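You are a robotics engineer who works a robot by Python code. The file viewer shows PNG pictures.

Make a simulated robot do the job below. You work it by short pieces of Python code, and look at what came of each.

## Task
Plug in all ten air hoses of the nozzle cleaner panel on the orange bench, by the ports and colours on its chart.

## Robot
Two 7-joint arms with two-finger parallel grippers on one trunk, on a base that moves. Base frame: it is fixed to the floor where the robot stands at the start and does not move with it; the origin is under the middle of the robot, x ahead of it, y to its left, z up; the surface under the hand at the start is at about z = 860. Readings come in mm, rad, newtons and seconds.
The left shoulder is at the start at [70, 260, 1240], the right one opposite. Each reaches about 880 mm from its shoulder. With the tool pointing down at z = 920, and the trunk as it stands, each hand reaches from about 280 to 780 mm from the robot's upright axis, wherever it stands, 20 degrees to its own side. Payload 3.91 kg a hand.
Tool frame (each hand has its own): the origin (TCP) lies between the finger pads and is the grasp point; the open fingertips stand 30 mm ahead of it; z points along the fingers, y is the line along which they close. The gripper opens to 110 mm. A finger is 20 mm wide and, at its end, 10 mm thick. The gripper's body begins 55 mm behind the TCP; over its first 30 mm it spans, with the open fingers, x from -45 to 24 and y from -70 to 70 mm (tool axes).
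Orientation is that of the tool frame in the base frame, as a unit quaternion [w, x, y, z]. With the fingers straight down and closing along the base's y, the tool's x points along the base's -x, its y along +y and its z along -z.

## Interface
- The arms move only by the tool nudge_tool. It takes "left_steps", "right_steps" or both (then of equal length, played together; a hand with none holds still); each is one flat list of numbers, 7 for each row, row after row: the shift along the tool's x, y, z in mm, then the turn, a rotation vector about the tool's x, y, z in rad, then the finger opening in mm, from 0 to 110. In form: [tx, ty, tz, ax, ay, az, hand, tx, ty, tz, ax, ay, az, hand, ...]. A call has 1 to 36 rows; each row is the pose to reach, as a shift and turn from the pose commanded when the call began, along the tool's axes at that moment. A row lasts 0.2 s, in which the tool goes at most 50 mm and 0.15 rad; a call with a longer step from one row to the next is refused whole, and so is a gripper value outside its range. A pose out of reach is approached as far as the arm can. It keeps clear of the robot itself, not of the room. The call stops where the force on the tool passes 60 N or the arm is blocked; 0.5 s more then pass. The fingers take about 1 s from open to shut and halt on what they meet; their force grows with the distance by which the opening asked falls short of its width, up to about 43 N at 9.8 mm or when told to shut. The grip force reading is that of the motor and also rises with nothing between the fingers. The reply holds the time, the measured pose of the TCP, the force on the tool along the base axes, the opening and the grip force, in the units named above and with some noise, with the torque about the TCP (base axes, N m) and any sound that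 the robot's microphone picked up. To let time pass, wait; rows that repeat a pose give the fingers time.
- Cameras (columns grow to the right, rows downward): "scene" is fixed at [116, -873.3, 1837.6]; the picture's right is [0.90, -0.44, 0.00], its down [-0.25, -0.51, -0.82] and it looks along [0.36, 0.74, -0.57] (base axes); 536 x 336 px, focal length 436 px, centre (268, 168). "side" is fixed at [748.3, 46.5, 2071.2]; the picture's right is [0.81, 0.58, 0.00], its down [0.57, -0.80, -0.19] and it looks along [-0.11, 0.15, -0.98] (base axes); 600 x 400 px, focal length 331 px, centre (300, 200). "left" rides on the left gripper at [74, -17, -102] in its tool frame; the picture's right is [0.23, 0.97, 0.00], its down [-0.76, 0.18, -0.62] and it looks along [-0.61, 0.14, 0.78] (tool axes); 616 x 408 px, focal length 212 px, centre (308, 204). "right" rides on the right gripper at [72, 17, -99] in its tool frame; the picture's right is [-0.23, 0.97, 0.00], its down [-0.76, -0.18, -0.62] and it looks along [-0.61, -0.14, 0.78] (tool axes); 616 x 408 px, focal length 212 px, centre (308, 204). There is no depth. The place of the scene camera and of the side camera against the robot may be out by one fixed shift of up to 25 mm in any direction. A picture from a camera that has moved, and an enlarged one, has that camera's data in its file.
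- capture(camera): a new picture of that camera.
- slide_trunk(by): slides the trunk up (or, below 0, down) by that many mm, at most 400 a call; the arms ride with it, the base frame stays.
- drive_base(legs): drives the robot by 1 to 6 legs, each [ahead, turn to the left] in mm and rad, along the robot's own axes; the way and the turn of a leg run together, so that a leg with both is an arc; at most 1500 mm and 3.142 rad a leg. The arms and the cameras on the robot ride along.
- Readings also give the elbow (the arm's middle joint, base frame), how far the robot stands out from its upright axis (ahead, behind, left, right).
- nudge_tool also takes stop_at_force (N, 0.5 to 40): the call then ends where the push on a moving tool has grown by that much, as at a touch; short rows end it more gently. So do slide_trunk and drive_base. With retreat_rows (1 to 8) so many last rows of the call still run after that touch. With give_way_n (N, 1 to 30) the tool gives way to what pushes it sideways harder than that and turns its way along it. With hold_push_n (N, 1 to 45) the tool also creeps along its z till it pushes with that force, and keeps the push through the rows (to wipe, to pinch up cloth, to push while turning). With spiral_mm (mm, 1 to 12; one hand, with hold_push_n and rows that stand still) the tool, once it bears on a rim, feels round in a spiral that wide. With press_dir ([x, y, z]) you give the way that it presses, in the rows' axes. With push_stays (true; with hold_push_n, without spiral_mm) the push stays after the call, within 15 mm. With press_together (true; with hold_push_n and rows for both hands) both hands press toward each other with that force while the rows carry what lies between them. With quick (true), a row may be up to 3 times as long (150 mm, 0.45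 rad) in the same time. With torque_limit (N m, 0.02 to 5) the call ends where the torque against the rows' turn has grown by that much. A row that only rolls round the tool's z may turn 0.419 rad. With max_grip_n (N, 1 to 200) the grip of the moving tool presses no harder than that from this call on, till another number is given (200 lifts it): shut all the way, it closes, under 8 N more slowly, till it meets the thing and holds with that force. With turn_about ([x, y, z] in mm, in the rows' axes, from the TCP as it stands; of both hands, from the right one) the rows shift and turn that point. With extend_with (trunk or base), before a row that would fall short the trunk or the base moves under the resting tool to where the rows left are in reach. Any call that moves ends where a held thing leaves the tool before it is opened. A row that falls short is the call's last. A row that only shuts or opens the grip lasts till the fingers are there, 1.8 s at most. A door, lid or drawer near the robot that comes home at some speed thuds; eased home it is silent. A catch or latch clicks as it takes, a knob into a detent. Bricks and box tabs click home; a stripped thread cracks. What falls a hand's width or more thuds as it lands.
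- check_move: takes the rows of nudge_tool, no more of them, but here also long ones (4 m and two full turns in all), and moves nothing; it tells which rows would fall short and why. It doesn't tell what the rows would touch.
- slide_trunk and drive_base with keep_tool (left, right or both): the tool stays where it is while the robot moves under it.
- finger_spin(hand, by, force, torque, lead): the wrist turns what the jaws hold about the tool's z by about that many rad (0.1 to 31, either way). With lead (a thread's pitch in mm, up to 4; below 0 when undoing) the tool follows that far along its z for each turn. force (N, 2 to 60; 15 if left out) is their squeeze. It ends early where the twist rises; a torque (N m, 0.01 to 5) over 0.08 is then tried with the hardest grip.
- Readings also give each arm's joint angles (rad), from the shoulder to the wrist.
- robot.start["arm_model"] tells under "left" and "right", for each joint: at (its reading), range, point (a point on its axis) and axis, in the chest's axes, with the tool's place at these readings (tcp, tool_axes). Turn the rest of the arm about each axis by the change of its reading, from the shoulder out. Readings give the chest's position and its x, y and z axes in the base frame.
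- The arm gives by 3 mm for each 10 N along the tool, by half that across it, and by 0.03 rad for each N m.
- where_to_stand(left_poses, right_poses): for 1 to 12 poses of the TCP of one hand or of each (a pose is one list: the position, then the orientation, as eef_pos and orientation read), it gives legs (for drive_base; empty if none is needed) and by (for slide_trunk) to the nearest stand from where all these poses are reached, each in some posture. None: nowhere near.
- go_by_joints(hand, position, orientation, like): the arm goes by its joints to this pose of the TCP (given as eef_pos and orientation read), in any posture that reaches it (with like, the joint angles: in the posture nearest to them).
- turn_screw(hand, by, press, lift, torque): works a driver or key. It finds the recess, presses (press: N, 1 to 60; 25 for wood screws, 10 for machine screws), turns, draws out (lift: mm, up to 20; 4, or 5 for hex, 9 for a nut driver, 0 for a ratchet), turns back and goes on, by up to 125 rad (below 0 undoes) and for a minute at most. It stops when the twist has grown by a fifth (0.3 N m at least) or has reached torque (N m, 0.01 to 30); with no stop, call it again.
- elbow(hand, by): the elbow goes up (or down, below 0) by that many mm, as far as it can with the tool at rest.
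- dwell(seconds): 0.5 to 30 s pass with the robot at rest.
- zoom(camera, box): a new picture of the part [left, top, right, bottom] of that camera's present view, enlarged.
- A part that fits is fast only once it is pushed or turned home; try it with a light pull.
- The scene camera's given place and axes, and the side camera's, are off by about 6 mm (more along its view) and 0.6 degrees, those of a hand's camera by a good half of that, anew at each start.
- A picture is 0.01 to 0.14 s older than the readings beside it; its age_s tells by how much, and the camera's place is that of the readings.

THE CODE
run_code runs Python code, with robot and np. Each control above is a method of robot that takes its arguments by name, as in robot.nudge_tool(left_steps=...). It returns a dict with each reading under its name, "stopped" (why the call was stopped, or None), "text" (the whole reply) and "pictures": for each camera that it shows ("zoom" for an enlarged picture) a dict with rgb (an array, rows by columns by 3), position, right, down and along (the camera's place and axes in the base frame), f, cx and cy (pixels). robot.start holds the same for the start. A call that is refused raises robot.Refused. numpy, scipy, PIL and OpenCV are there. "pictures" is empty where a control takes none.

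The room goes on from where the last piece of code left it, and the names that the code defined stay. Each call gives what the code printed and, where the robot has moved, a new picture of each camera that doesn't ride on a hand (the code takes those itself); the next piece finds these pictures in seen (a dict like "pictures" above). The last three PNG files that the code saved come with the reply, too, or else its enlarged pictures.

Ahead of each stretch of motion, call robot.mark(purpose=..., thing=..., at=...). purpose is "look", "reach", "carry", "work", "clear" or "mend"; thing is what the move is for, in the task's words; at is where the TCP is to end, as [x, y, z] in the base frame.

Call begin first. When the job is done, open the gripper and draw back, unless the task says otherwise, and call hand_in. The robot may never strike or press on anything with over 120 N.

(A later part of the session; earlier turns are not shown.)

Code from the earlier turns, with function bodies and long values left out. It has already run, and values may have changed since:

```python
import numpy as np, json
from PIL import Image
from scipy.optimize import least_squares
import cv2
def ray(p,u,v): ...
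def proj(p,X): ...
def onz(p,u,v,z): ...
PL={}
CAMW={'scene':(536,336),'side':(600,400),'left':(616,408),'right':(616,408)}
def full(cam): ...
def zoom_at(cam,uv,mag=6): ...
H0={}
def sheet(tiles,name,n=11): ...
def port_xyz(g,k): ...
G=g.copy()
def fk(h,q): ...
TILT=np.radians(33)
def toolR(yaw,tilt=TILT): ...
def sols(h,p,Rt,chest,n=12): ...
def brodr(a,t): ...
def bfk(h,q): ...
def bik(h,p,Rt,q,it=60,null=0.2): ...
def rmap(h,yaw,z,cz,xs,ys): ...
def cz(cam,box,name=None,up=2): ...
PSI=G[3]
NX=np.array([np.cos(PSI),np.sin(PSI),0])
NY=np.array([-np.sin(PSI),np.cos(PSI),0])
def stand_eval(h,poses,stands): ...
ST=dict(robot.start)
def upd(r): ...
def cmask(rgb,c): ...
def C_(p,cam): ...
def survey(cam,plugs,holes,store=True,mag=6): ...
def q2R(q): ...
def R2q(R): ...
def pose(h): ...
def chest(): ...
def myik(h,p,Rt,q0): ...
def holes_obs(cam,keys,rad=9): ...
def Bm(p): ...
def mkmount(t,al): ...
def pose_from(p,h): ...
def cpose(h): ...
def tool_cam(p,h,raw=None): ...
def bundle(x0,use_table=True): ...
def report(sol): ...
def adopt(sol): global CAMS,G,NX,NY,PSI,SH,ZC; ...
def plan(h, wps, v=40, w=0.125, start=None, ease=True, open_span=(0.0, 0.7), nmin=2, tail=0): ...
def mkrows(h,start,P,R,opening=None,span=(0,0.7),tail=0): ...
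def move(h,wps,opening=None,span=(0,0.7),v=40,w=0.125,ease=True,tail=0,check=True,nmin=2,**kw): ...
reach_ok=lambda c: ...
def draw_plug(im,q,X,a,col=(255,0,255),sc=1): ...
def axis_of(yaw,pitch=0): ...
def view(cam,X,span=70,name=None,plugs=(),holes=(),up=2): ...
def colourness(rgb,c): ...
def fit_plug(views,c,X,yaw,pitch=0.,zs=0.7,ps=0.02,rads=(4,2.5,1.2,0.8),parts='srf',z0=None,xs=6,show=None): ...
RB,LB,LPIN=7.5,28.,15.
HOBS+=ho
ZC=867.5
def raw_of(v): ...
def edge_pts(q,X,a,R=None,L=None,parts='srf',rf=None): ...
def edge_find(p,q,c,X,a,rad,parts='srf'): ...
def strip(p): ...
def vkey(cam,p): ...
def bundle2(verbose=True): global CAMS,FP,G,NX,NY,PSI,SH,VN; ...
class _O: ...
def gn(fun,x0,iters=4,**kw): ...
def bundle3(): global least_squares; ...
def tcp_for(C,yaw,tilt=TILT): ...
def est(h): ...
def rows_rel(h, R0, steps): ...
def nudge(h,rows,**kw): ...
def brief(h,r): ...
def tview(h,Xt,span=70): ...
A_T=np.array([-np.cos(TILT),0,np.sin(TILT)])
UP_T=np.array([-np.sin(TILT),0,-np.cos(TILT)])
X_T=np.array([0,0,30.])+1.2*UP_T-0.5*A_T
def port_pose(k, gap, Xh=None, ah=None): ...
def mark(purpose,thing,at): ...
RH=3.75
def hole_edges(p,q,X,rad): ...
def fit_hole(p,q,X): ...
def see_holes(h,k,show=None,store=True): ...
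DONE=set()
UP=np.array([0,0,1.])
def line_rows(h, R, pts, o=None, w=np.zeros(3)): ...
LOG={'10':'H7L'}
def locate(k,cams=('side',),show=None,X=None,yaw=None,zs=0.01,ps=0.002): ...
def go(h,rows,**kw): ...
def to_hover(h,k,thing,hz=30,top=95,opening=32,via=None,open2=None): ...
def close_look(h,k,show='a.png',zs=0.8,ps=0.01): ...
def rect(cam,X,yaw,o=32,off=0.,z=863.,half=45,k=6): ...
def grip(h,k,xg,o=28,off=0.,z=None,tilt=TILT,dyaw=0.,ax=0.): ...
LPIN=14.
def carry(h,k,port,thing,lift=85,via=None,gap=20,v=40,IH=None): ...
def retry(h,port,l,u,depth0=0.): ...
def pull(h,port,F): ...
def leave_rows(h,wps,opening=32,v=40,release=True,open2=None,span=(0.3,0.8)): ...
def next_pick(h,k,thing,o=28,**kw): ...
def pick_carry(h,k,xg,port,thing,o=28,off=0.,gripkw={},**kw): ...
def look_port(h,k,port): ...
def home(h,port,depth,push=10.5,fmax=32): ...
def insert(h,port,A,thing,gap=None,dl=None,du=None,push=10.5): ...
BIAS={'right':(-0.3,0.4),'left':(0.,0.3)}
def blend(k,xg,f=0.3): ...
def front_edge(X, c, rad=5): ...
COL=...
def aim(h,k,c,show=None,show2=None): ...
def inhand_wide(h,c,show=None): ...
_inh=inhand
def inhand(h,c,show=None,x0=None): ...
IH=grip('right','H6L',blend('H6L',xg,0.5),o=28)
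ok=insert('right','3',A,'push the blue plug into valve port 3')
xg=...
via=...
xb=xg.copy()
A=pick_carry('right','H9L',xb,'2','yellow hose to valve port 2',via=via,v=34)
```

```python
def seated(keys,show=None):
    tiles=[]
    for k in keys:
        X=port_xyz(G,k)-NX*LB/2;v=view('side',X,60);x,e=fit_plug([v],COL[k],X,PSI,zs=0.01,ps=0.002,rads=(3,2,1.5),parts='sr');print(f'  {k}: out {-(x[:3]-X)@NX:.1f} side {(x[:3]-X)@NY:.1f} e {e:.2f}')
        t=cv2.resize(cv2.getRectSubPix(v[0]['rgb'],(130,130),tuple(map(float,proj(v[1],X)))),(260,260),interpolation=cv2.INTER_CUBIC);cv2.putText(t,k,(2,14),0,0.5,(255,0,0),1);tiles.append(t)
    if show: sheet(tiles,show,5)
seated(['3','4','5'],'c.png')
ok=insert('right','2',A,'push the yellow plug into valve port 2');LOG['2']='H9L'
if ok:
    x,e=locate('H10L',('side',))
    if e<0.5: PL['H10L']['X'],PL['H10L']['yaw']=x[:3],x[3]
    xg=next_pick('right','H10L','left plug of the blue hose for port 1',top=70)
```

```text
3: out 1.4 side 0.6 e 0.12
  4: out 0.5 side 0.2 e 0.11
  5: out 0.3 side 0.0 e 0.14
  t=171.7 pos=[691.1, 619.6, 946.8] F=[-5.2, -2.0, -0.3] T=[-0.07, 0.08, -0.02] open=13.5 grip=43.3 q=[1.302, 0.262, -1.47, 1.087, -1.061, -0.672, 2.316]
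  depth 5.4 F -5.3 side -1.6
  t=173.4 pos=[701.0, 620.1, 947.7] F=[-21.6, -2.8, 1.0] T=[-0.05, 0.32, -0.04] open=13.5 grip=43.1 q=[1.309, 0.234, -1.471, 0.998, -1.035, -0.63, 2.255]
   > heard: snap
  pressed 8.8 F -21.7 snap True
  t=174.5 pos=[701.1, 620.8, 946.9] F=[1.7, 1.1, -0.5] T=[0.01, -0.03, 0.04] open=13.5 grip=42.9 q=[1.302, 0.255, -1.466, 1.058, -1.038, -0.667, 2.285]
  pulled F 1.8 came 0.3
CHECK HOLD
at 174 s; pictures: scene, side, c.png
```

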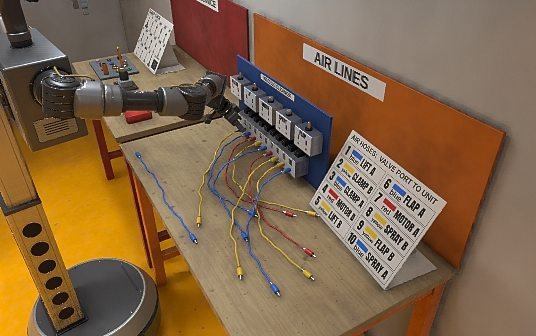

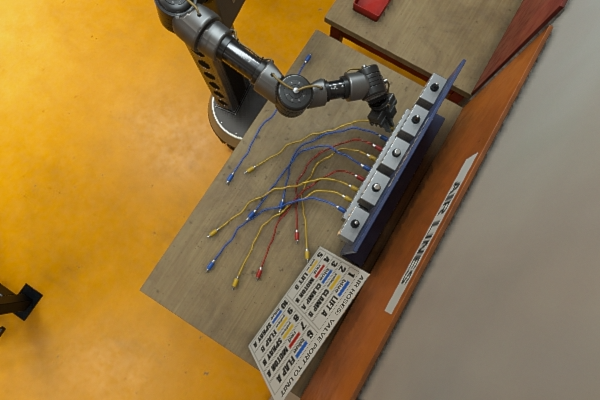

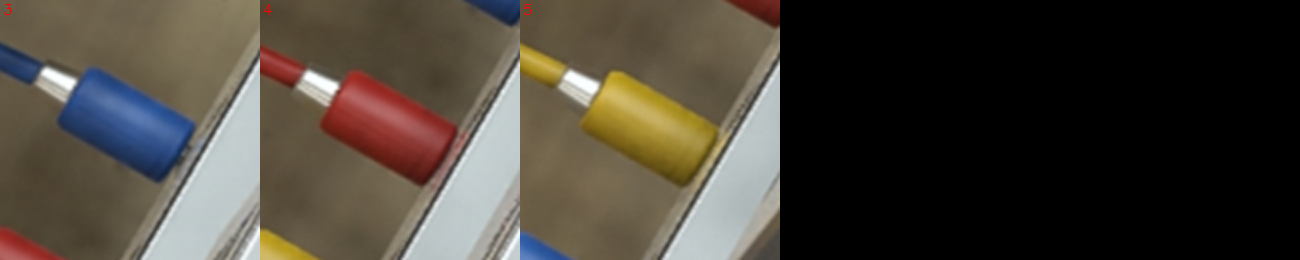

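```python
CMP=0.5
def pull(h,port,F):
    t2,R=est(h);mark('work',f'light pull on the plug in port {port}',t2)
    for it in range(3):
        L=(-F+4.2)*(CMP if it==0 and F<-5 else 0.45);n=max(1,int(np.ceil(L/3.2)))
        r=nudge(h,line_rows(h,R,[(-s,0,0.05*s,0) for s in np.linspace(L/n,L,n)]))
        t3=est(h)[0];F=np.array(r[h+'_wrist_force'])@NX;print(f'  pulled F {F:.1f} came {(t3-t2)@NX:.1f}')
        if F>2.3 or (t3-t2)@NX<-3: break
    ok=F>2.3 and (t3-t2)@NX>-3
    if ok: DONE.add(port)
    else: print('CHECK HOLD')
    return ok
ok=pull('right','2',1.5)
t,R=est('right');p3=t-NY*G[4]-NX*1.2
rows=leave_rows('right',[(t-NX*8+UP*20,R),(0.5*(t+p3)-NX*12+UP*28,R),(p3-NX*8+UP*20,R),(p3,R)],28,v=18)
mark('mend','blue plug in port 3 stands 1 mm out: press it home again',p3)
go('right',rows)
tv=tview('right',X_T,60);x,e=fit_plug([tv],'blue',X_T,np.pi,TILT,zs=3,xs=3,ps=0.03,parts='sbf',show='a.png');d=x[:3]-X_T;print(d@A_T,d@UP_T,d[1],e)
view('side',port_xyz(G,'3')-NX*15,70,'b.png',up=1);
```

```text
t=175.1 pos=[701.0, 620.7, 946.8] F=[6.6, 2.6, -1.9] T=[0.01, -0.08, 0.09] open=13.5 grip=42.6 q=[1.302, 0.257, -1.466, 1.059, -1.037, -0.668, 2.285]
  pulled F 6.8 came -0.1
  t=177.7 pos=[703.7, 576.3, 946.2] F=[-0.4, 0.3, -1.2] T=[-0.01, 0.0, -0.03] open=28.6 grip=0.2 q=[1.292, 0.363, -1.464, 1.145, -1.023, -0.653, 2.264]
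-4.472733739388874 1.2507743498060735 0.8929814120814931 0.32157812639676897
at 178 s; pictures: scene, side, a.png, b.png
```

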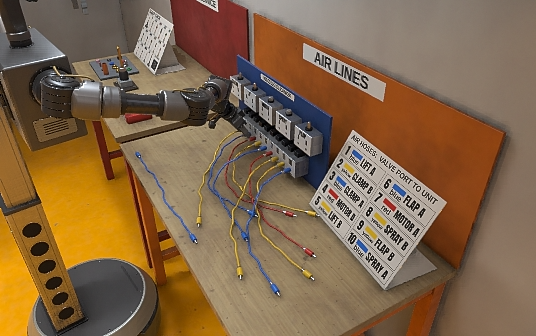

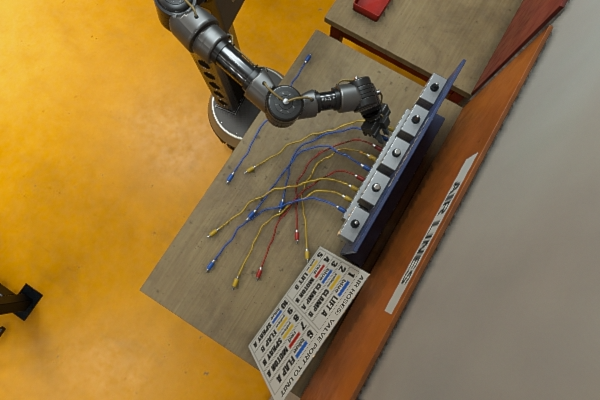

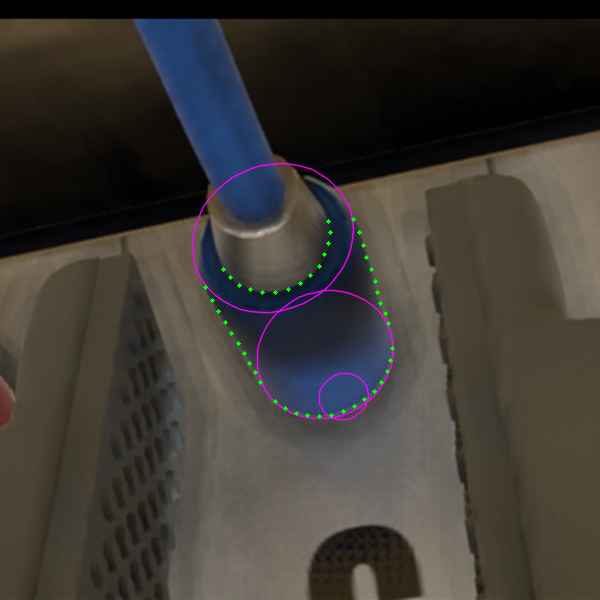

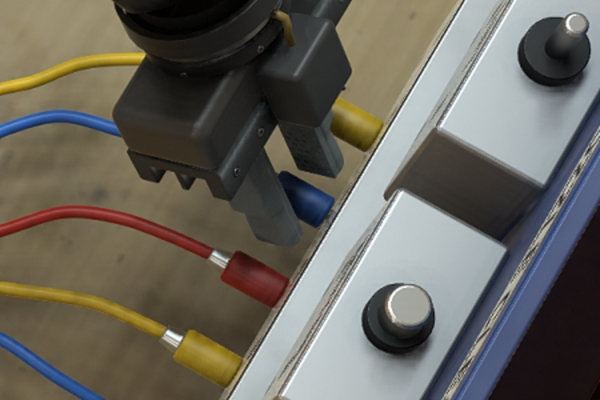

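```python
t,R=est('right');nudge('right',rows_rel('right',R,[(NY*0.3,[0,0,0],0)]))
t1=est('right')[0];r=nudge('right',line_rows('right',R,[(s,0,-0.04*s,0) for s in(2.7,5.4,8.1,10.8)]),stop_at_force=30)
F=np.array(r['right_wrist_force'])@NX;seated(['3'])
ok=pull('right','3',F);seated(['2','3','4'],'c.png')
```

```text
t=178.4 pos=[702.2, 576.0, 945.3] F=[-1.4, 0.3, 0.2] T=[0.03, 0.02, 0.02] open=13.3 grip=43.4 q=[1.292, 0.363, -1.464, 1.147, -1.025, -0.653, 2.262]
  t=179.7 pos=[705.0, 576.7, 948.2] F=[-21.6, -2.5, 1.1] T=[-0.08, 0.43, -0.12] open=13.3 grip=42.9 q=[1.295, 0.346, -1.461, 1.094, -1.03, -0.627, 2.238]
  3: out -0.8 side 0.4 e 0.27
  t=181.0 pos=[704.3, 577.4, 945.9] F=[3.5, -0.6, -0.5] T=[-0.01, -0.06, 0.02] open=13.3 grip=42.4 q=[1.288, 0.365, -1.456, 1.15, -1.025, -0.665, 2.262]
  pulled F 3.4 came -1.3
  2: out -3.8 side 0.8 e 0.26
  3: out 0.3 side 1.0 e 0.37
  4: out 0.5 side 0.1 e 0.10
at 181 s; pictures: scene, side, c.png
```

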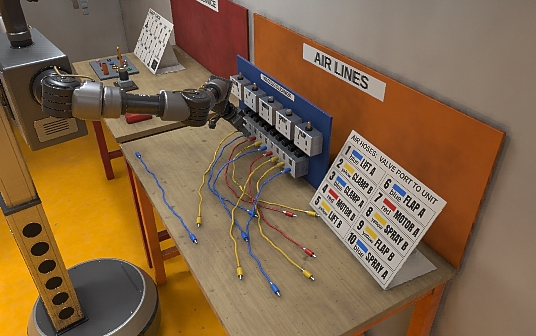

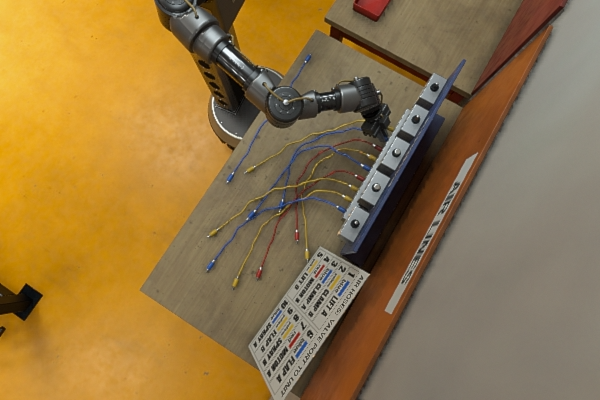

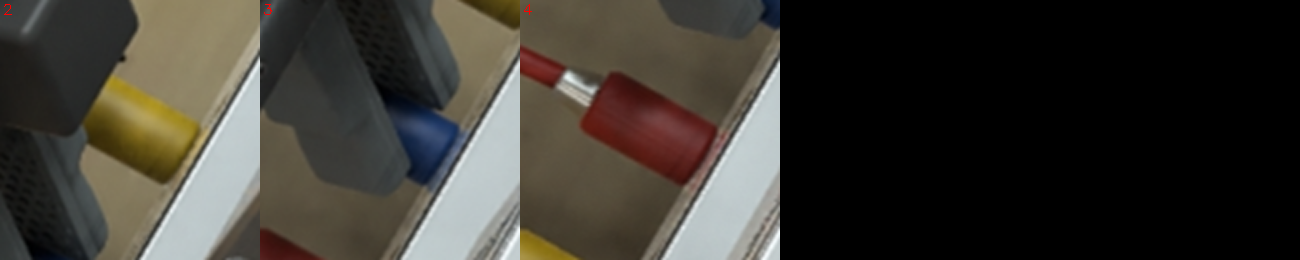

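```python
x,e=locate('H10L',('side',),show='c.png')
if e<0.5: PL['H10L']['X'],PL['H10L']['yaw']=x[:3],x[3]
xg=next_pick('right','H10L','left plug of the blue hose for port 1',top=70)
```

```text
H10L at [285.34 707.79 867.5 ] yaw [94.61  0.01] moved 0.3 e 0.2
  t=185.7 pos=[286.3, 692.4, 923.9] F=[0.4, 0.0, -0.2] T=[0.0, 0.01, 0.02] open=31.7 grip=0.0 q=[1.093, 0.396, -1.614, 2.201, -0.993, -0.613, 1.611]
  H10L close: along -0.8 across -0.8 up 1.5 yaw 0.3 pitch -0.2 e 0.41
at 186 s; pictures: scene, side, c.png, a.png, b.png
```

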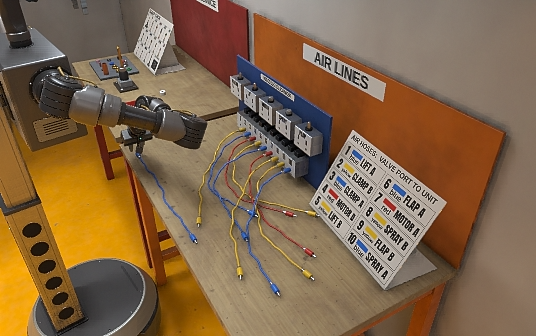

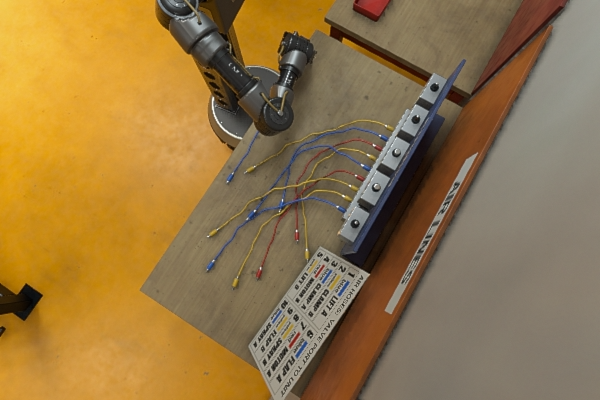

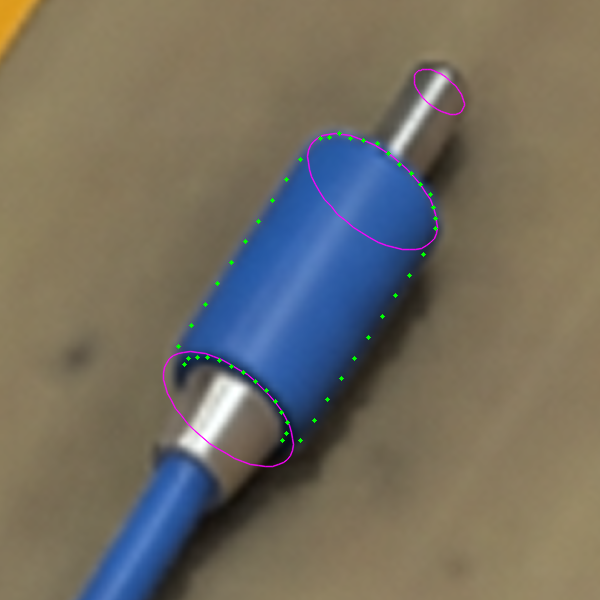

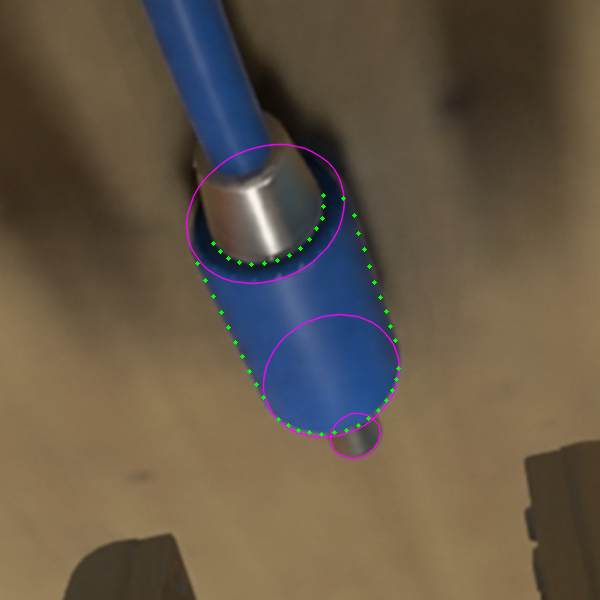

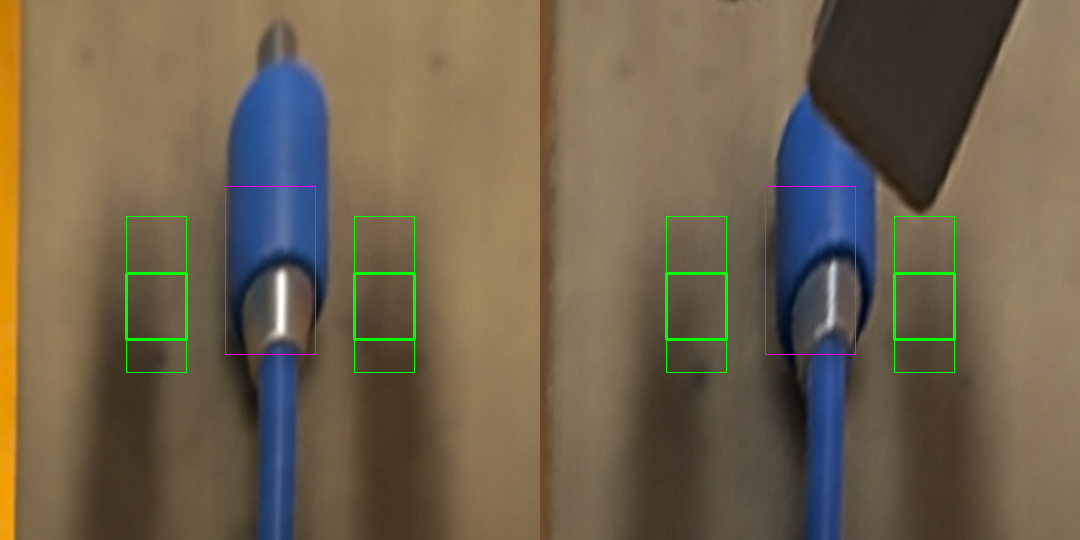

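```python
def see_holes(h,k,show=None,store=True):
    f0=full(h);f=C_(f0,h);W,H=CAMW[h];X0=port_xyz(G,k);obs=[];tiles=[]
    for kk in H0:
        X=port_xyz(G,kk);dist=(X-f['position'])@f['along']
        if np.linalg.norm(X-X0)>200 or dist<30 or kk in DONE: continue
        uv=proj(f,X)
        if not(15<uv[0]<W-15 and 15<uv[1]<H-15): continue
        p=zoom_at(h,uv,min(8,max(1,dist/f['f']*H/50)));q=C_(p,h);o=fit_hole(p,q,X)
        if o is None or o[2]<(14 if kk==k else 26) or abs(o[1]-RH)>0.3: continue
        obs.append((kk,q,proj(q,o[0]),o[0]-X,o[1],o[2],strip(p)))
        s=q['f']/dist;im=p['rgb'].copy()
        for u in o[3]: cv2.circle(im,tuple(np.round(u-.5).astype(int)),1,(0,255,0),-1)
        n=int(24*s);t=cv2.resize(cv2.getRectSubPix(im,(n,n),tuple(map(float,proj(q,X)))),(200,200));cv2.putText(t,kk,(2,12),0,0.45,(255,0,0),1);tiles.append(t)
    if show and tiles: sheet(tiles,show,len(tiles))
    print('  holes',[(o[0],round(float(o[3]@NY),1),round(float(o[3][2]),1),round(float(o[4]),2),o[5]) for o in obs])
    def res(d):
        r=[(proj(q,port_xyz(G,kk)+d[:3]+np.cross(d[3:],port_xyz(G,kk)-X0))-uv)/(q['f']/((X0-q['position'])@q['along']))/(0.15 if n>22 else 0.3) for kk,q,uv,_,_,n,_ in obs]
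        return np.concatenate(r+[d[:3]/1.2,d[3:]/0.003])
    d=least_squares(res,np.zeros(6),loss='soft_l1',x_scale=[1,1,1,.003,.003,.003]).x
    if store: HOBS.extend([(h,o[0],o[6],o[2]) for o in obs if o[5]>=40 and not any(b[0]==h and b[1]==o[0] and np.allclose(b[2]['position'],o[6]['position']) for b in HOBS)])
    t,R=pose_from(f0,h)
    return X0+d[:3],t,R,len(obs)
RH=3.7
def pick_carry(h,k,xg,port,thing,o=28,off=0.,gripkw={},gap=9,**kw):
    IH=grip(h,k,xg,o=o,off=off,**gripkw)
    if IH is None or not 12.5<ST[h+'_opening']<14.5: print('GRIP?');return None
    carry(h,k,port,thing,gap=gap,IH=IH,**kw)
    return look_port(h,k,port)
def look_port(h,k,port):
    A=aim(h,port,PL[k]['c'],'a.png','h.png');Xc=A['t']+A['R']@A['Xh']
    view('side',A['tip'],70,'b.png',[(Xc,A['a'])],[port_xyz(G,port)],up=1)
    im=Image.new('RGB',(1524,612));im.paste(Image.open('a.png'),(0,0));im.paste(Image.open('b.png'),(924,0))
    if A['n']: im.paste(Image.open('h.png'),(924,405))
    im.save('a.png');import os
    for f_ in('b.png','h.png'):
        if os.path.exists(f_): os.remove(f_)
    cz('scene',[150,100,330,290],'c.png');return A
via=[(np.array([350,700,958.]),toolR(1.3)),(np.array([505,685,972.]),toolR(0.62)),(np.array([615,666,960.]),toolR(0.17))]
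A=pick_carry('right','H10L',blend('H10L',xg),'1','blue hose to valve port 1',via=via,v=34,gap=14)
```

```text
t=187.7 pos=[287.9, 692.5, 891.1] F=[0.4, -1.0, -0.1] T=[0.0, -0.02, 0.01] open=28.4 grip=0.0 q=[1.004, 0.422, -1.618, 2.122, -0.908, -0.632, 1.429]
  t=188.5 pos=[288.0, 692.6, 890.9] F=[0.8, -0.3, 0.0] T=[-0.01, 0.01, -0.03] open=13.5 grip=43.1 q=[1.002, 0.422, -1.618, 2.121, -0.908, -0.632, 1.429]
   > left_mean force: [-0.1, -0.25, 0.25]
   > right_mean force: [-0.14, 0.22, -0.06]
  in hand: axial 1.0 up 0.1 side -0.1 pitch(down+) -0.6 yaw 0.6 cost 1.0
  t=192.4 pos=[667.5, 660.6, 946.5] F=[0.4, 0.4, 0.0] T=[0.02, 0.01, 0.04] open=13.5 grip=43.2 q=[1.335, 0.18, -1.56, 1.107, -1.084, -0.667, 2.464]
  in hand: axial 1.6 up -0.3 side -0.2 pitch(down+) -0.8 yaw -0.2 cost 1.1
  holes [('1', 0.9, 0.4, 3.68, 17)]
  gap hand 14.0 top 15.0 (13.2) -> ahead 14.8 left 1.5 up -0.5; plug yaw off 0.2 pitch up 0.3; holes 1
at 192 s; pictures: scene, side, a.png, c.png
```

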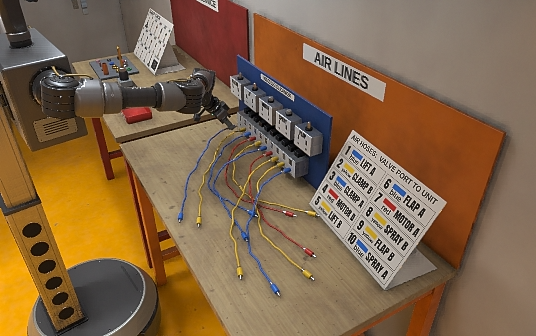

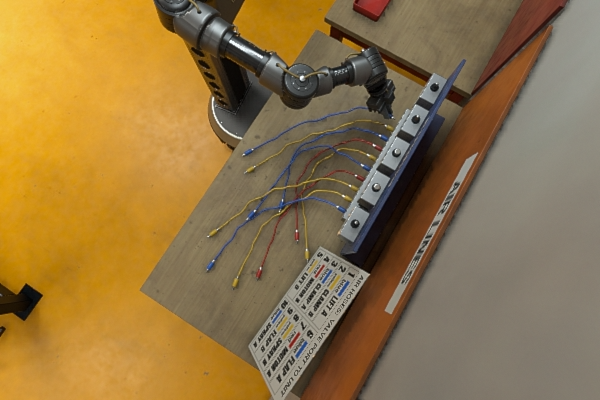

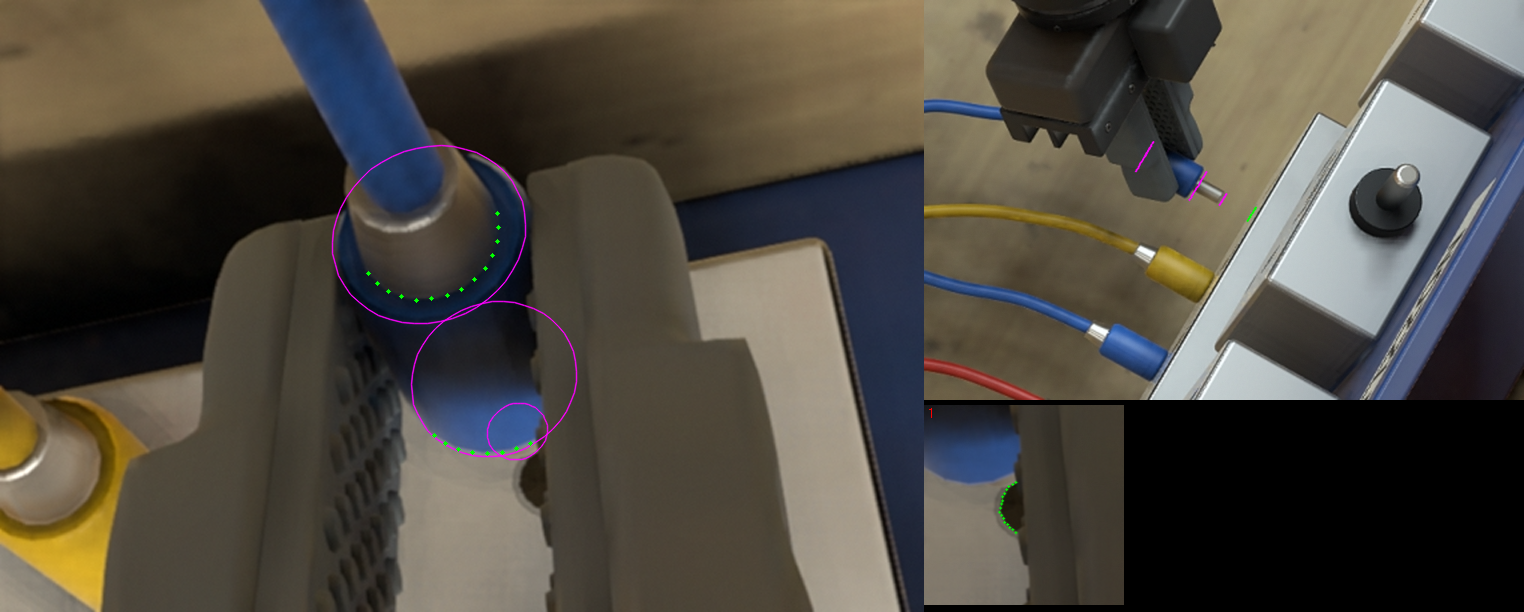

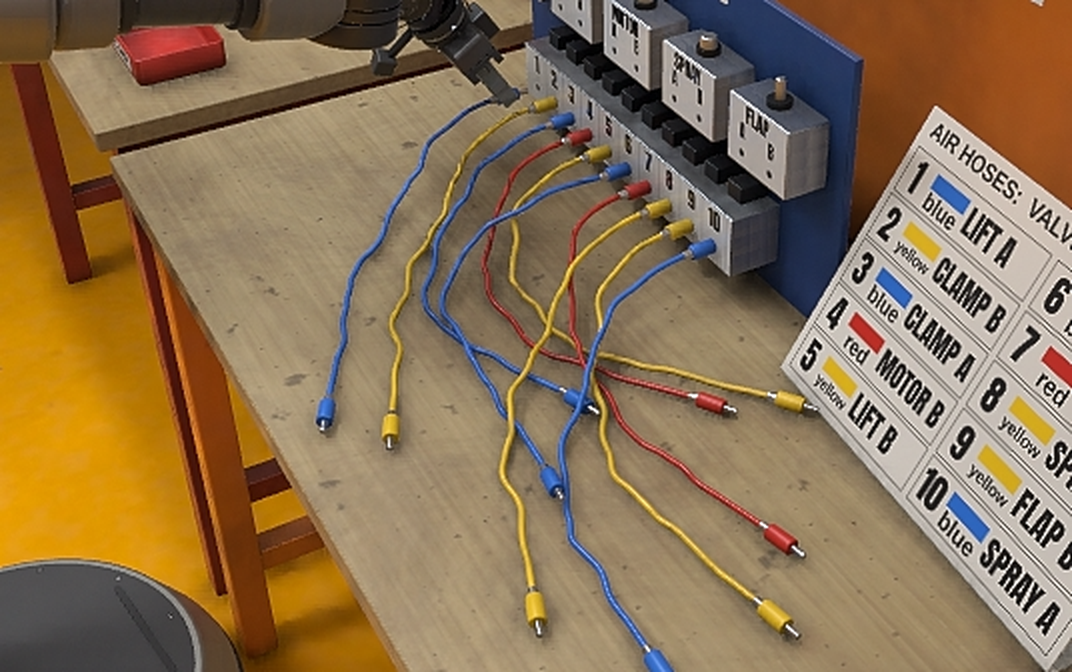

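```python
BIAS['right']=(-0.5,0.4)
ok=insert('right','1',A,'push the blue plug into valve port 1');LOG['1']='H10L'
ZT=cz('side',[190,120,370,300],'a.png');ZT2=cz('side',[240,160,330,250],'b.png');cz('scene',[215,165,305,245],'c.png');
```

```text
t=194.1 pos=[686.9, 663.8, 945.5] F=[-2.7, -1.0, -1.0] T=[-0.04, 0.06, -0.01] open=13.5 grip=43.2 q=[1.342, 0.145, -1.566, 0.984, -1.035, -0.614, 2.375]
  depth 5.0 F -2.8 side -0.8
  t=195.8 pos=[698.7, 663.4, 947.6] F=[-20.9, -4.5, 1.4] T=[-0.04, 0.33, -0.13] open=13.5 grip=43.2 q=[1.346, 0.113, -1.566, 0.88, -1.009, -0.564, 2.307]
   > heard: snap
  pressed 10.6 F -21.2 snap True
  t=197.1 pos=[697.2, 664.6, 945.3] F=[3.5, -0.2, -0.4] T=[-0.03, -0.13, -0.02] open=13.5 grip=43.0 q=[1.34, 0.136, -1.56, 0.942, -1.009, -0.606, 2.339]
  pulled F 3.5 came -1.6
at 197 s; pictures: scene, side, a.png, b.png, c.png
```

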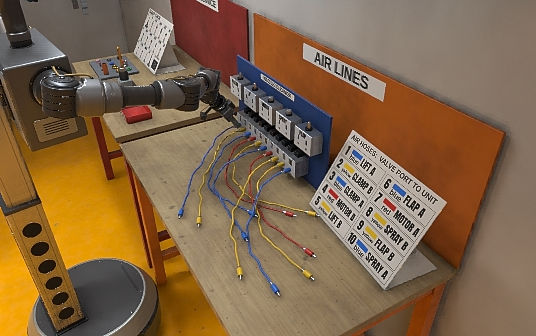

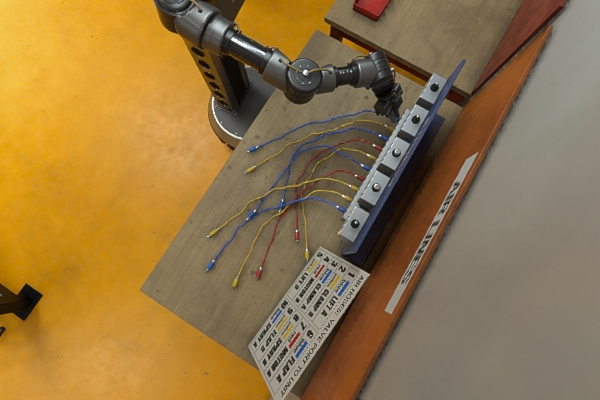

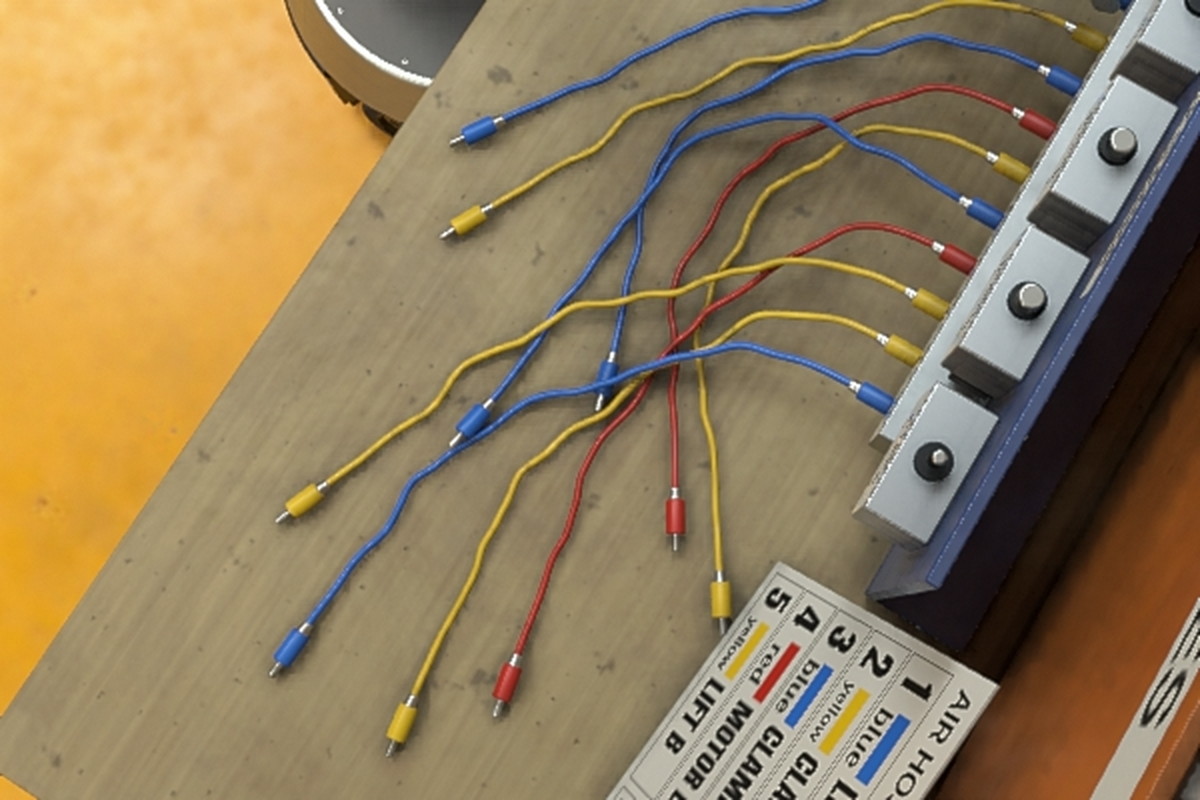

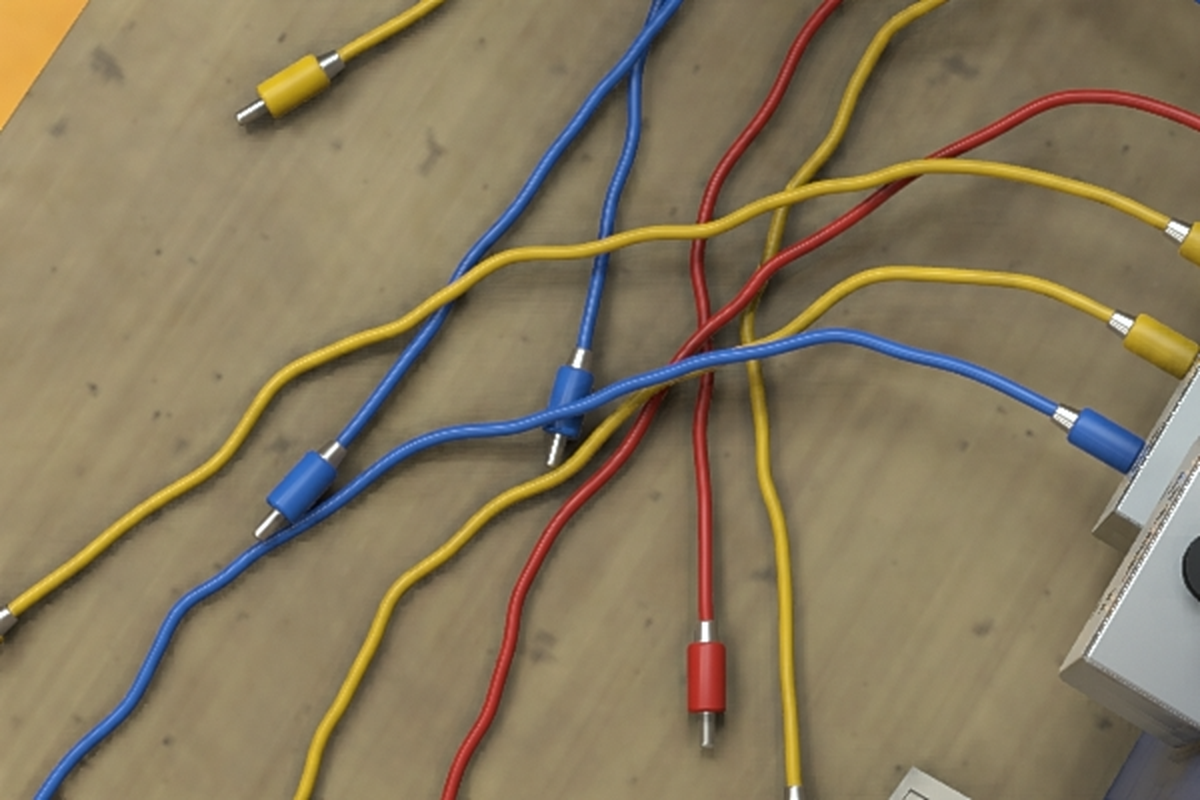

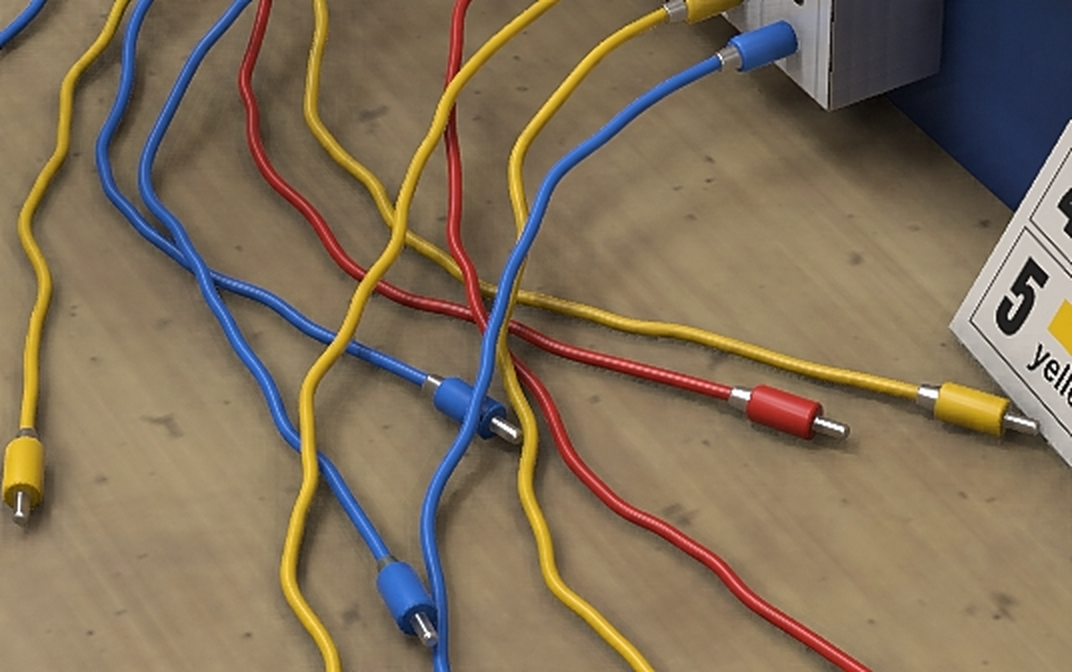

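```python
END={'1':('H10R',(478,130),(450,144)),'2':('H9R',(467,220),(441,237)),'3':('H6R',(607,378),(598,409)),'4':('H2R',(675,517),(675,549)),'5':('H1R',(720,600),(723,632)),'6':('H5R',(472,421),(450,445)),'7':('H3R',(507,683),(496,715)),'8':('H8R',(303,501),(277,521)),'9':('H4R',(402,723),(388,755)),'10':('H7R',(290,649),(270,676))}
UNIT={'1':'LIFT A','2':'CLAMP B','3':'CLAMP A','4':'MOTOR B','5':'LIFT B','6':'FLAP A','7':'MOTOR A','8':'SPRAY B','9':'FLAP B','10':'SPRAY A'}
for n,u in UNIT.items(): COL[u]=COL[n]
for n,(k,c,tp) in END.items():
    assert k[:-1]==LOG[n][:-1] and PL[k]['c']==COL[n]
    X=onz(ZT,c[0]/2,c[1]/2,ZC);T=onz(ZT,tp[0]/2,tp[1]/2,ZC);PL[k].update(X=X,yaw=np.arctan2(T[1]-X[1],T[0]-X[0]),moved=True)
    x,e=locate(k)
    if e<0.4: PL[k].update(X=x[:3],yaw=x[3])
namesB=[END[n][0] for n in END]+['CLAMP A','CLAMP B','LIFT A','MOTOR A','SPRAY A','FLAP B']
def poseB(k,dz=0): return tcp_for(PL[k]['X']+[0,0,dz],PL[k]['yaw']) if k in PL else tcp_for(port_xyz(G,k)-NX*6,PSI)
posesB=[poseB(k) for k in namesB]+[poseB('H10R',70),poseB('H9R',70),poseB('H8R',70)]
st=[(bx,by,np.radians(hd),c) for bx in range(-20,141,32) for by in range(0,361,45) for hd in(-30,-20,-10,0,10) for c in(1300,1380) if np.hypot(bx-351,by+308)>320]
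M=stand_eval('left',posesB,st);print(namesB)
for i in np.argsort(-M.min(1)-0.001*M.mean(1))[:14]: print(st[i][:2],round(np.degrees(st[i][2])),st[i][3],M[i])
```

```text
H10R at [337.12 275.04 867.5 ] yaw [-117.49    0.  ] moved 0.9 e 0.11
  H9R at [378.6  206.27 867.5 ] yaw [-111.   -0.] moved 1.7 e 0.11
  H6R at [553.05 164.32 867.5 ] yaw [-69.73  -0.  ] moved 1.4 e 0.22
  H2R at [665.95 105.82 867.5 ] yaw [-53.75  -0.  ] moved 0.3 e 0.11
  H1R at [734.54  73.52 867.5 ] yaw [-50.75   0.  ] moved 1.0 e 0.1
  H5R at [484.92  72.82 867.5 ] yaw [-95.88   0.  ] moved 1.1 e 0.13
  H3R at [633.96 -78.43 867.5 ] yaw [-73.82   0.  ] moved 0.7 e 0.11
  H8R at [413.67 -59.13 867.5 ] yaw [-106.31    0.  ] moved 1.8 e 0.15
  H4R at [ 585.3  -151.54  867.5 ] yaw [-76.64   0.  ] moved 0.7 e 0.12
  H7R at [ 477.64 -156.98  867.5 ] yaw [-89.   0.] moved 2.0 e 0.14
['H10R', 'H9R', 'H6R', 'H2R', 'H1R', 'H5R', 'H3R', 'H8R', 'H4R', 'H7R', 'CLAMP A', 'CLAMP B', 'LIFT A', 'MOTOR A', 'SPRAY A', 'FLAP B']
(12, 45) -10 1380 [0.55 0.59 0.85 0.89 0.74 0.81 0.53 0.7  0.39 0.46 0.43 0.72 0.7  0.62 0.5  0.45 0.37 0.41 0.71]
(-20, 45) -20 1380 [0.55 0.57 0.81 0.91 0.91 0.8  0.77 0.81 0.63 0.68 0.41 0.67 0.74 0.66 0.53 0.42 0.37 0.4  0.65]
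(76, 0) 0 1380 [0.54 0.55 0.79 0.88 0.7  0.77 0.5  0.64 0.36 0.41 0.43 0.7  0.69 0.62 0.52 0.39 0.35 0.37 0.61]
(44, 0) -10 1380 [0.52 0.53 0.75 0.9  0.9  0.72 0.71 0.73 0.57 0.6  0.41 0.68 0.72 0.65 0.53 0.36 0.34 0.34 0.55]
(-20, 90) -20 1380 [0.51 0.56 0.82 0.91 0.87 0.83 0.64 0.8  0.49 0.56 0.68 0.76 0.72 0.62 0.48 0.42 0.33 0.38 0.74]
(-20, 45) -30 1380 [0.5  0.52 0.7  0.92 0.93 0.67 0.89 0.68 0.89 0.87 0.44 0.79 0.88 0.75 0.58 0.34 0.31 0.31 0.5 ]
(-20, 135) -20 1380 [0.49 0.57 0.84 0.91 0.76 0.83 0.5  0.68 0.32 0.42 0.76 0.74 0.69 0.57 0.43 0.44 0.3  0.39 0.71]
(12, 45) -20 1380 [0.49 0.51 0.71 0.91 0.92 0.7  0.81 0.74 0.66 0.69 0.59 0.79 0.77 0.66 0.51 0.34 0.29 0.31 0.56]
(44, 45) -10 1380 [0.48 0.51 0.74 0.9  0.82 0.75 0.59 0.71 0.44 0.48 0.69 0.73 0.7  0.61 0.48 0.36 0.28 0.32 0.64]
(-20, 45) -10 1300 [0.43 0.47 0.77 0.8  0.76 0.74 0.56 0.71 0.42 0.49 0.4  0.52 0.52 0.47 0.41 0.33 0.28 0.34 0.67]
(108, 0) 0 1380 [0.47 0.47 0.69 0.88 0.77 0.67 0.54 0.65 0.4  0.42 0.6  0.71 0.69 0.62 0.49 0.32 0.27 0.28 0.54]
(76, 0) -10 1380 [0.47 0.47 0.65 0.9  0.9  0.63 0.74 0.65 0.59 0.6  0.57 0.75 0.74 0.65 0.51 0.3  0.26 0.26 0.48]
(44, 0) -20 1380 [0.48 0.47 0.63 0.88 0.92 0.59 0.88 0.59 0.8  0.8  0.48 0.83 0.82 0.72 0.56 0.28 0.28 0.26 0.41]
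(-20, 90) -30 1380 [0.47 0.49 0.7  0.92 0.93 0.7  0.89 0.76 0.78 0.79 0.8  0.87 0.84 0.69 0.51 0.33 0.26 0.29 0.58]
at 197 s; pictures: 1187_zoom.png, 1189_zoom.png, 1191_zoom.png
```

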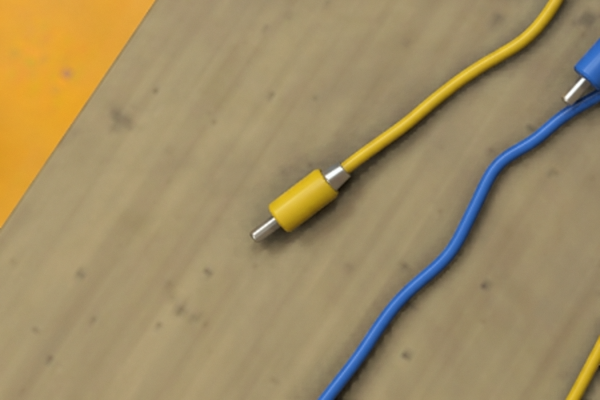

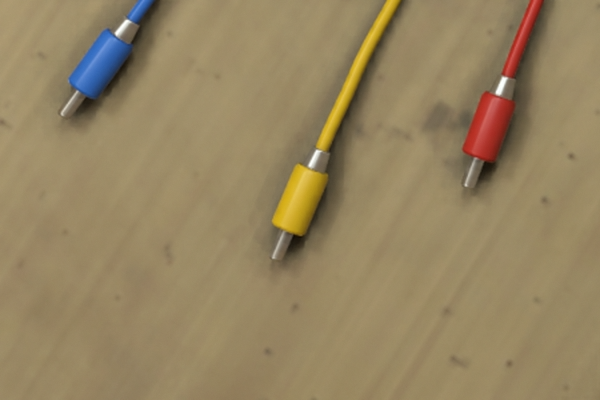

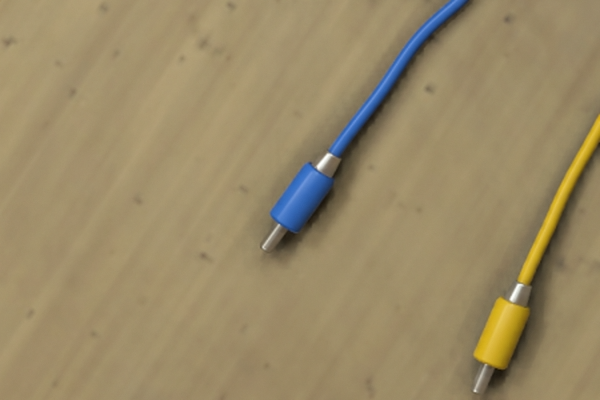

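```python
fs=C_(full('side'),'side');print('frame foot',onz(fs,42,297,0),onz(fs,25,320,0),onz(fs,27,284,0))
pr=C_(Pright,'right')
for uv in[(104,228),(45,162),(60,290)]: print(uv,ray(pr,*uv)[1],onz(pr,*uv,0))
c0,Rc=chest();hd=np.arctan2(Rc[1,0],Rc[0,0])
for rel in[(350,-380,1080),(380,-300,1060),(400,-250,1080),(420,-320,1100)]:
    p=c0*[1,1,0]+Rc@np.array(rel,float)
    for yw in(0.3,0.8):
        q,e,mg,el=myik('right',p,toolR(hd+yw),ST['right_joint angles']);print(rel,yw,p,q,round(e,1),round(mg,2),Rc.T@(el-c0))
Image.fromarray(Pright['rgb'][100:400,:250]).resize((750,900)).save('a.png');cz('side',[0,230,150,400],'b.png',up=1);
```

```text
frame foot [ -411.2  -1029.87     0.  ] [ -400.58 -1184.18     0.  ] [ -538.08 -1027.66     0.  ]
(104, 228) [ 0.34 -0.79 -0.51] [ 1197.25 -2226.42     0.  ]
(45, 162) [ 0.1  -0.82 -0.56] [  500.78 -2085.14     0.  ]
(60, 290) [ 0.4  -0.85 -0.33] [ 2014.5  -3726.32     0.  ]
(350, -380, 1080) 0.3 [ 379.34  329.14 1079.79] [ 1.48  1.56 -1.43  2.51 -1.19 -0.37  2.34] 119.3 0.0 [ 106.33 -638.39    1.12]
(350, -380, 1080) 0.8 [ 379.34  329.14 1079.79] [ 1.19  1.65 -1.21  2.49 -0.96 -0.03  1.61] 0.0 0.02 [  74.54 -639.98    9.88]
(380, -300, 1060) 0.3 [ 392.    413.64 1059.76] [ 1.99  1.04 -2.23  2.51 -1.04 -0.71  2.75] 134.2 0.0 [ 272.85 -573.46   70.74]
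(380, -300, 1060) 0.8 [ 392.    413.64 1059.76] [ 1.62  1.33 -1.72  2.51 -0.96 -0.29  1.88] 25.5 0.0 [ 190.17 -620.59    0.88]
(400, -250, 1080) 0.3 [ 401.16  466.71 1079.74] [ 2.16  0.66 -2.41  2.51 -0.89 -0.73  3.  ] 117.0 0.0 [ 342.52 -475.92  153.03]
(400, -250, 1080) 0.8 [ 401.16  466.71 1079.74] [ 1.84  1.1  -1.92  2.51 -0.93 -0.35  2.12] 33.3 0.0 [ 264.34 -583.74   42.97]
(420, -320, 1100) 0.3 [ 435.32  402.41 1099.74] [ 2.08  1.12 -2.1   2.51 -1.08 -0.45  2.62] 45.5 0.0 [ 242.34 -589.43   78.78]
(420, -320, 1100) 0.8 [ 435.32  402.41 1099.74] [ 1.76  1.32 -1.69  2.42 -1.02 -0.09  1.86] 0.0 0.1 [ 191.09 -619.77   19.16]
at 197 s; pictures: a.png, b.png
```

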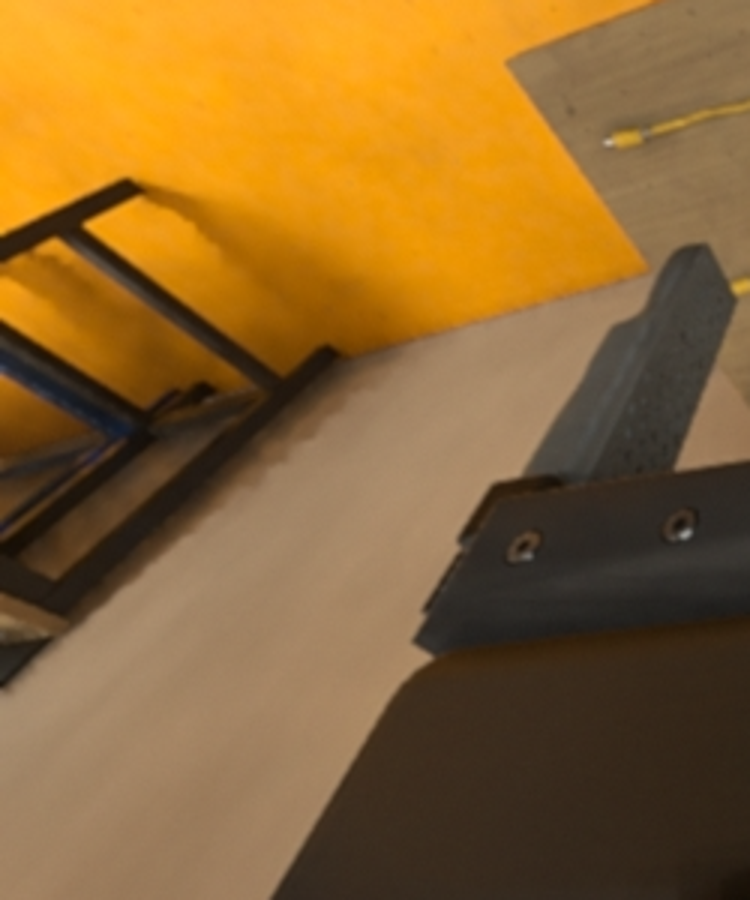

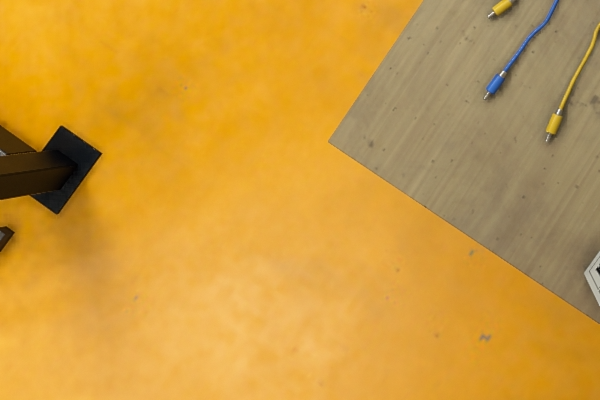

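```python
pp_=c0*[1,1,0]+Rc@np.array([440,-400,1010.]);Rp=toolR(hd+0.9);print(pp_,myik('right',pp_,Rp,ST['right_joint angles']))
t,R=est('right')
rows=leave_rows('right',[(t-NX*28+UP*32,R),(np.array([560,540,1015.]),toolR(0.55)),(pp_,Rp)],32)
c=robot.check_move(right_steps=rows);print(c['text'])
if reach_ok(c):
    mark('clear','valve ends of the hoses',pp_);nudge('right',rows)
    seated([str(i) for i in range(1,11)],'a.png')
```

```text
[ 471.49  328.31 1009.73] (array([ 1.29,  1.43, -1.52,  2.08, -0.84,  0.01,  1.28]), np.float64(5.78901432649915e-13), np.float64(0.4295311184047286), array([ 237.16,   42.7 , 1280.16]))
every row is in reach
  t=200.8 pos=[472.2, 327.2, 1011.6] F=[-0.4, 0.6, -0.1] T=[0.0, 0.01, -0.02] open=32.4 grip=0.0 q=[1.143, 1.417, -1.346, 2.073, -0.876, 0.019, 1.276]
  1: out 0.2 side 1.0 e 0.13
  2: out 0.3 side 0.7 e 0.14
  3: out 0.2 side 0.3 e 0.10
  4: out 0.5 side 0.2 e 0.09
  5: out 0.3 side 0.1 e 0.14
  6: out 0.2 side -0.1 e 0.11
  7: out 0.1 side -0.4 e 0.11
  8: out 0.2 side -0.7 e 0.14
  9: out 0.4 side -0.9 e 0.13
  10: out 0.2 side -1.0 e 0.13
at 201 s; pictures: scene, side, a.png
```

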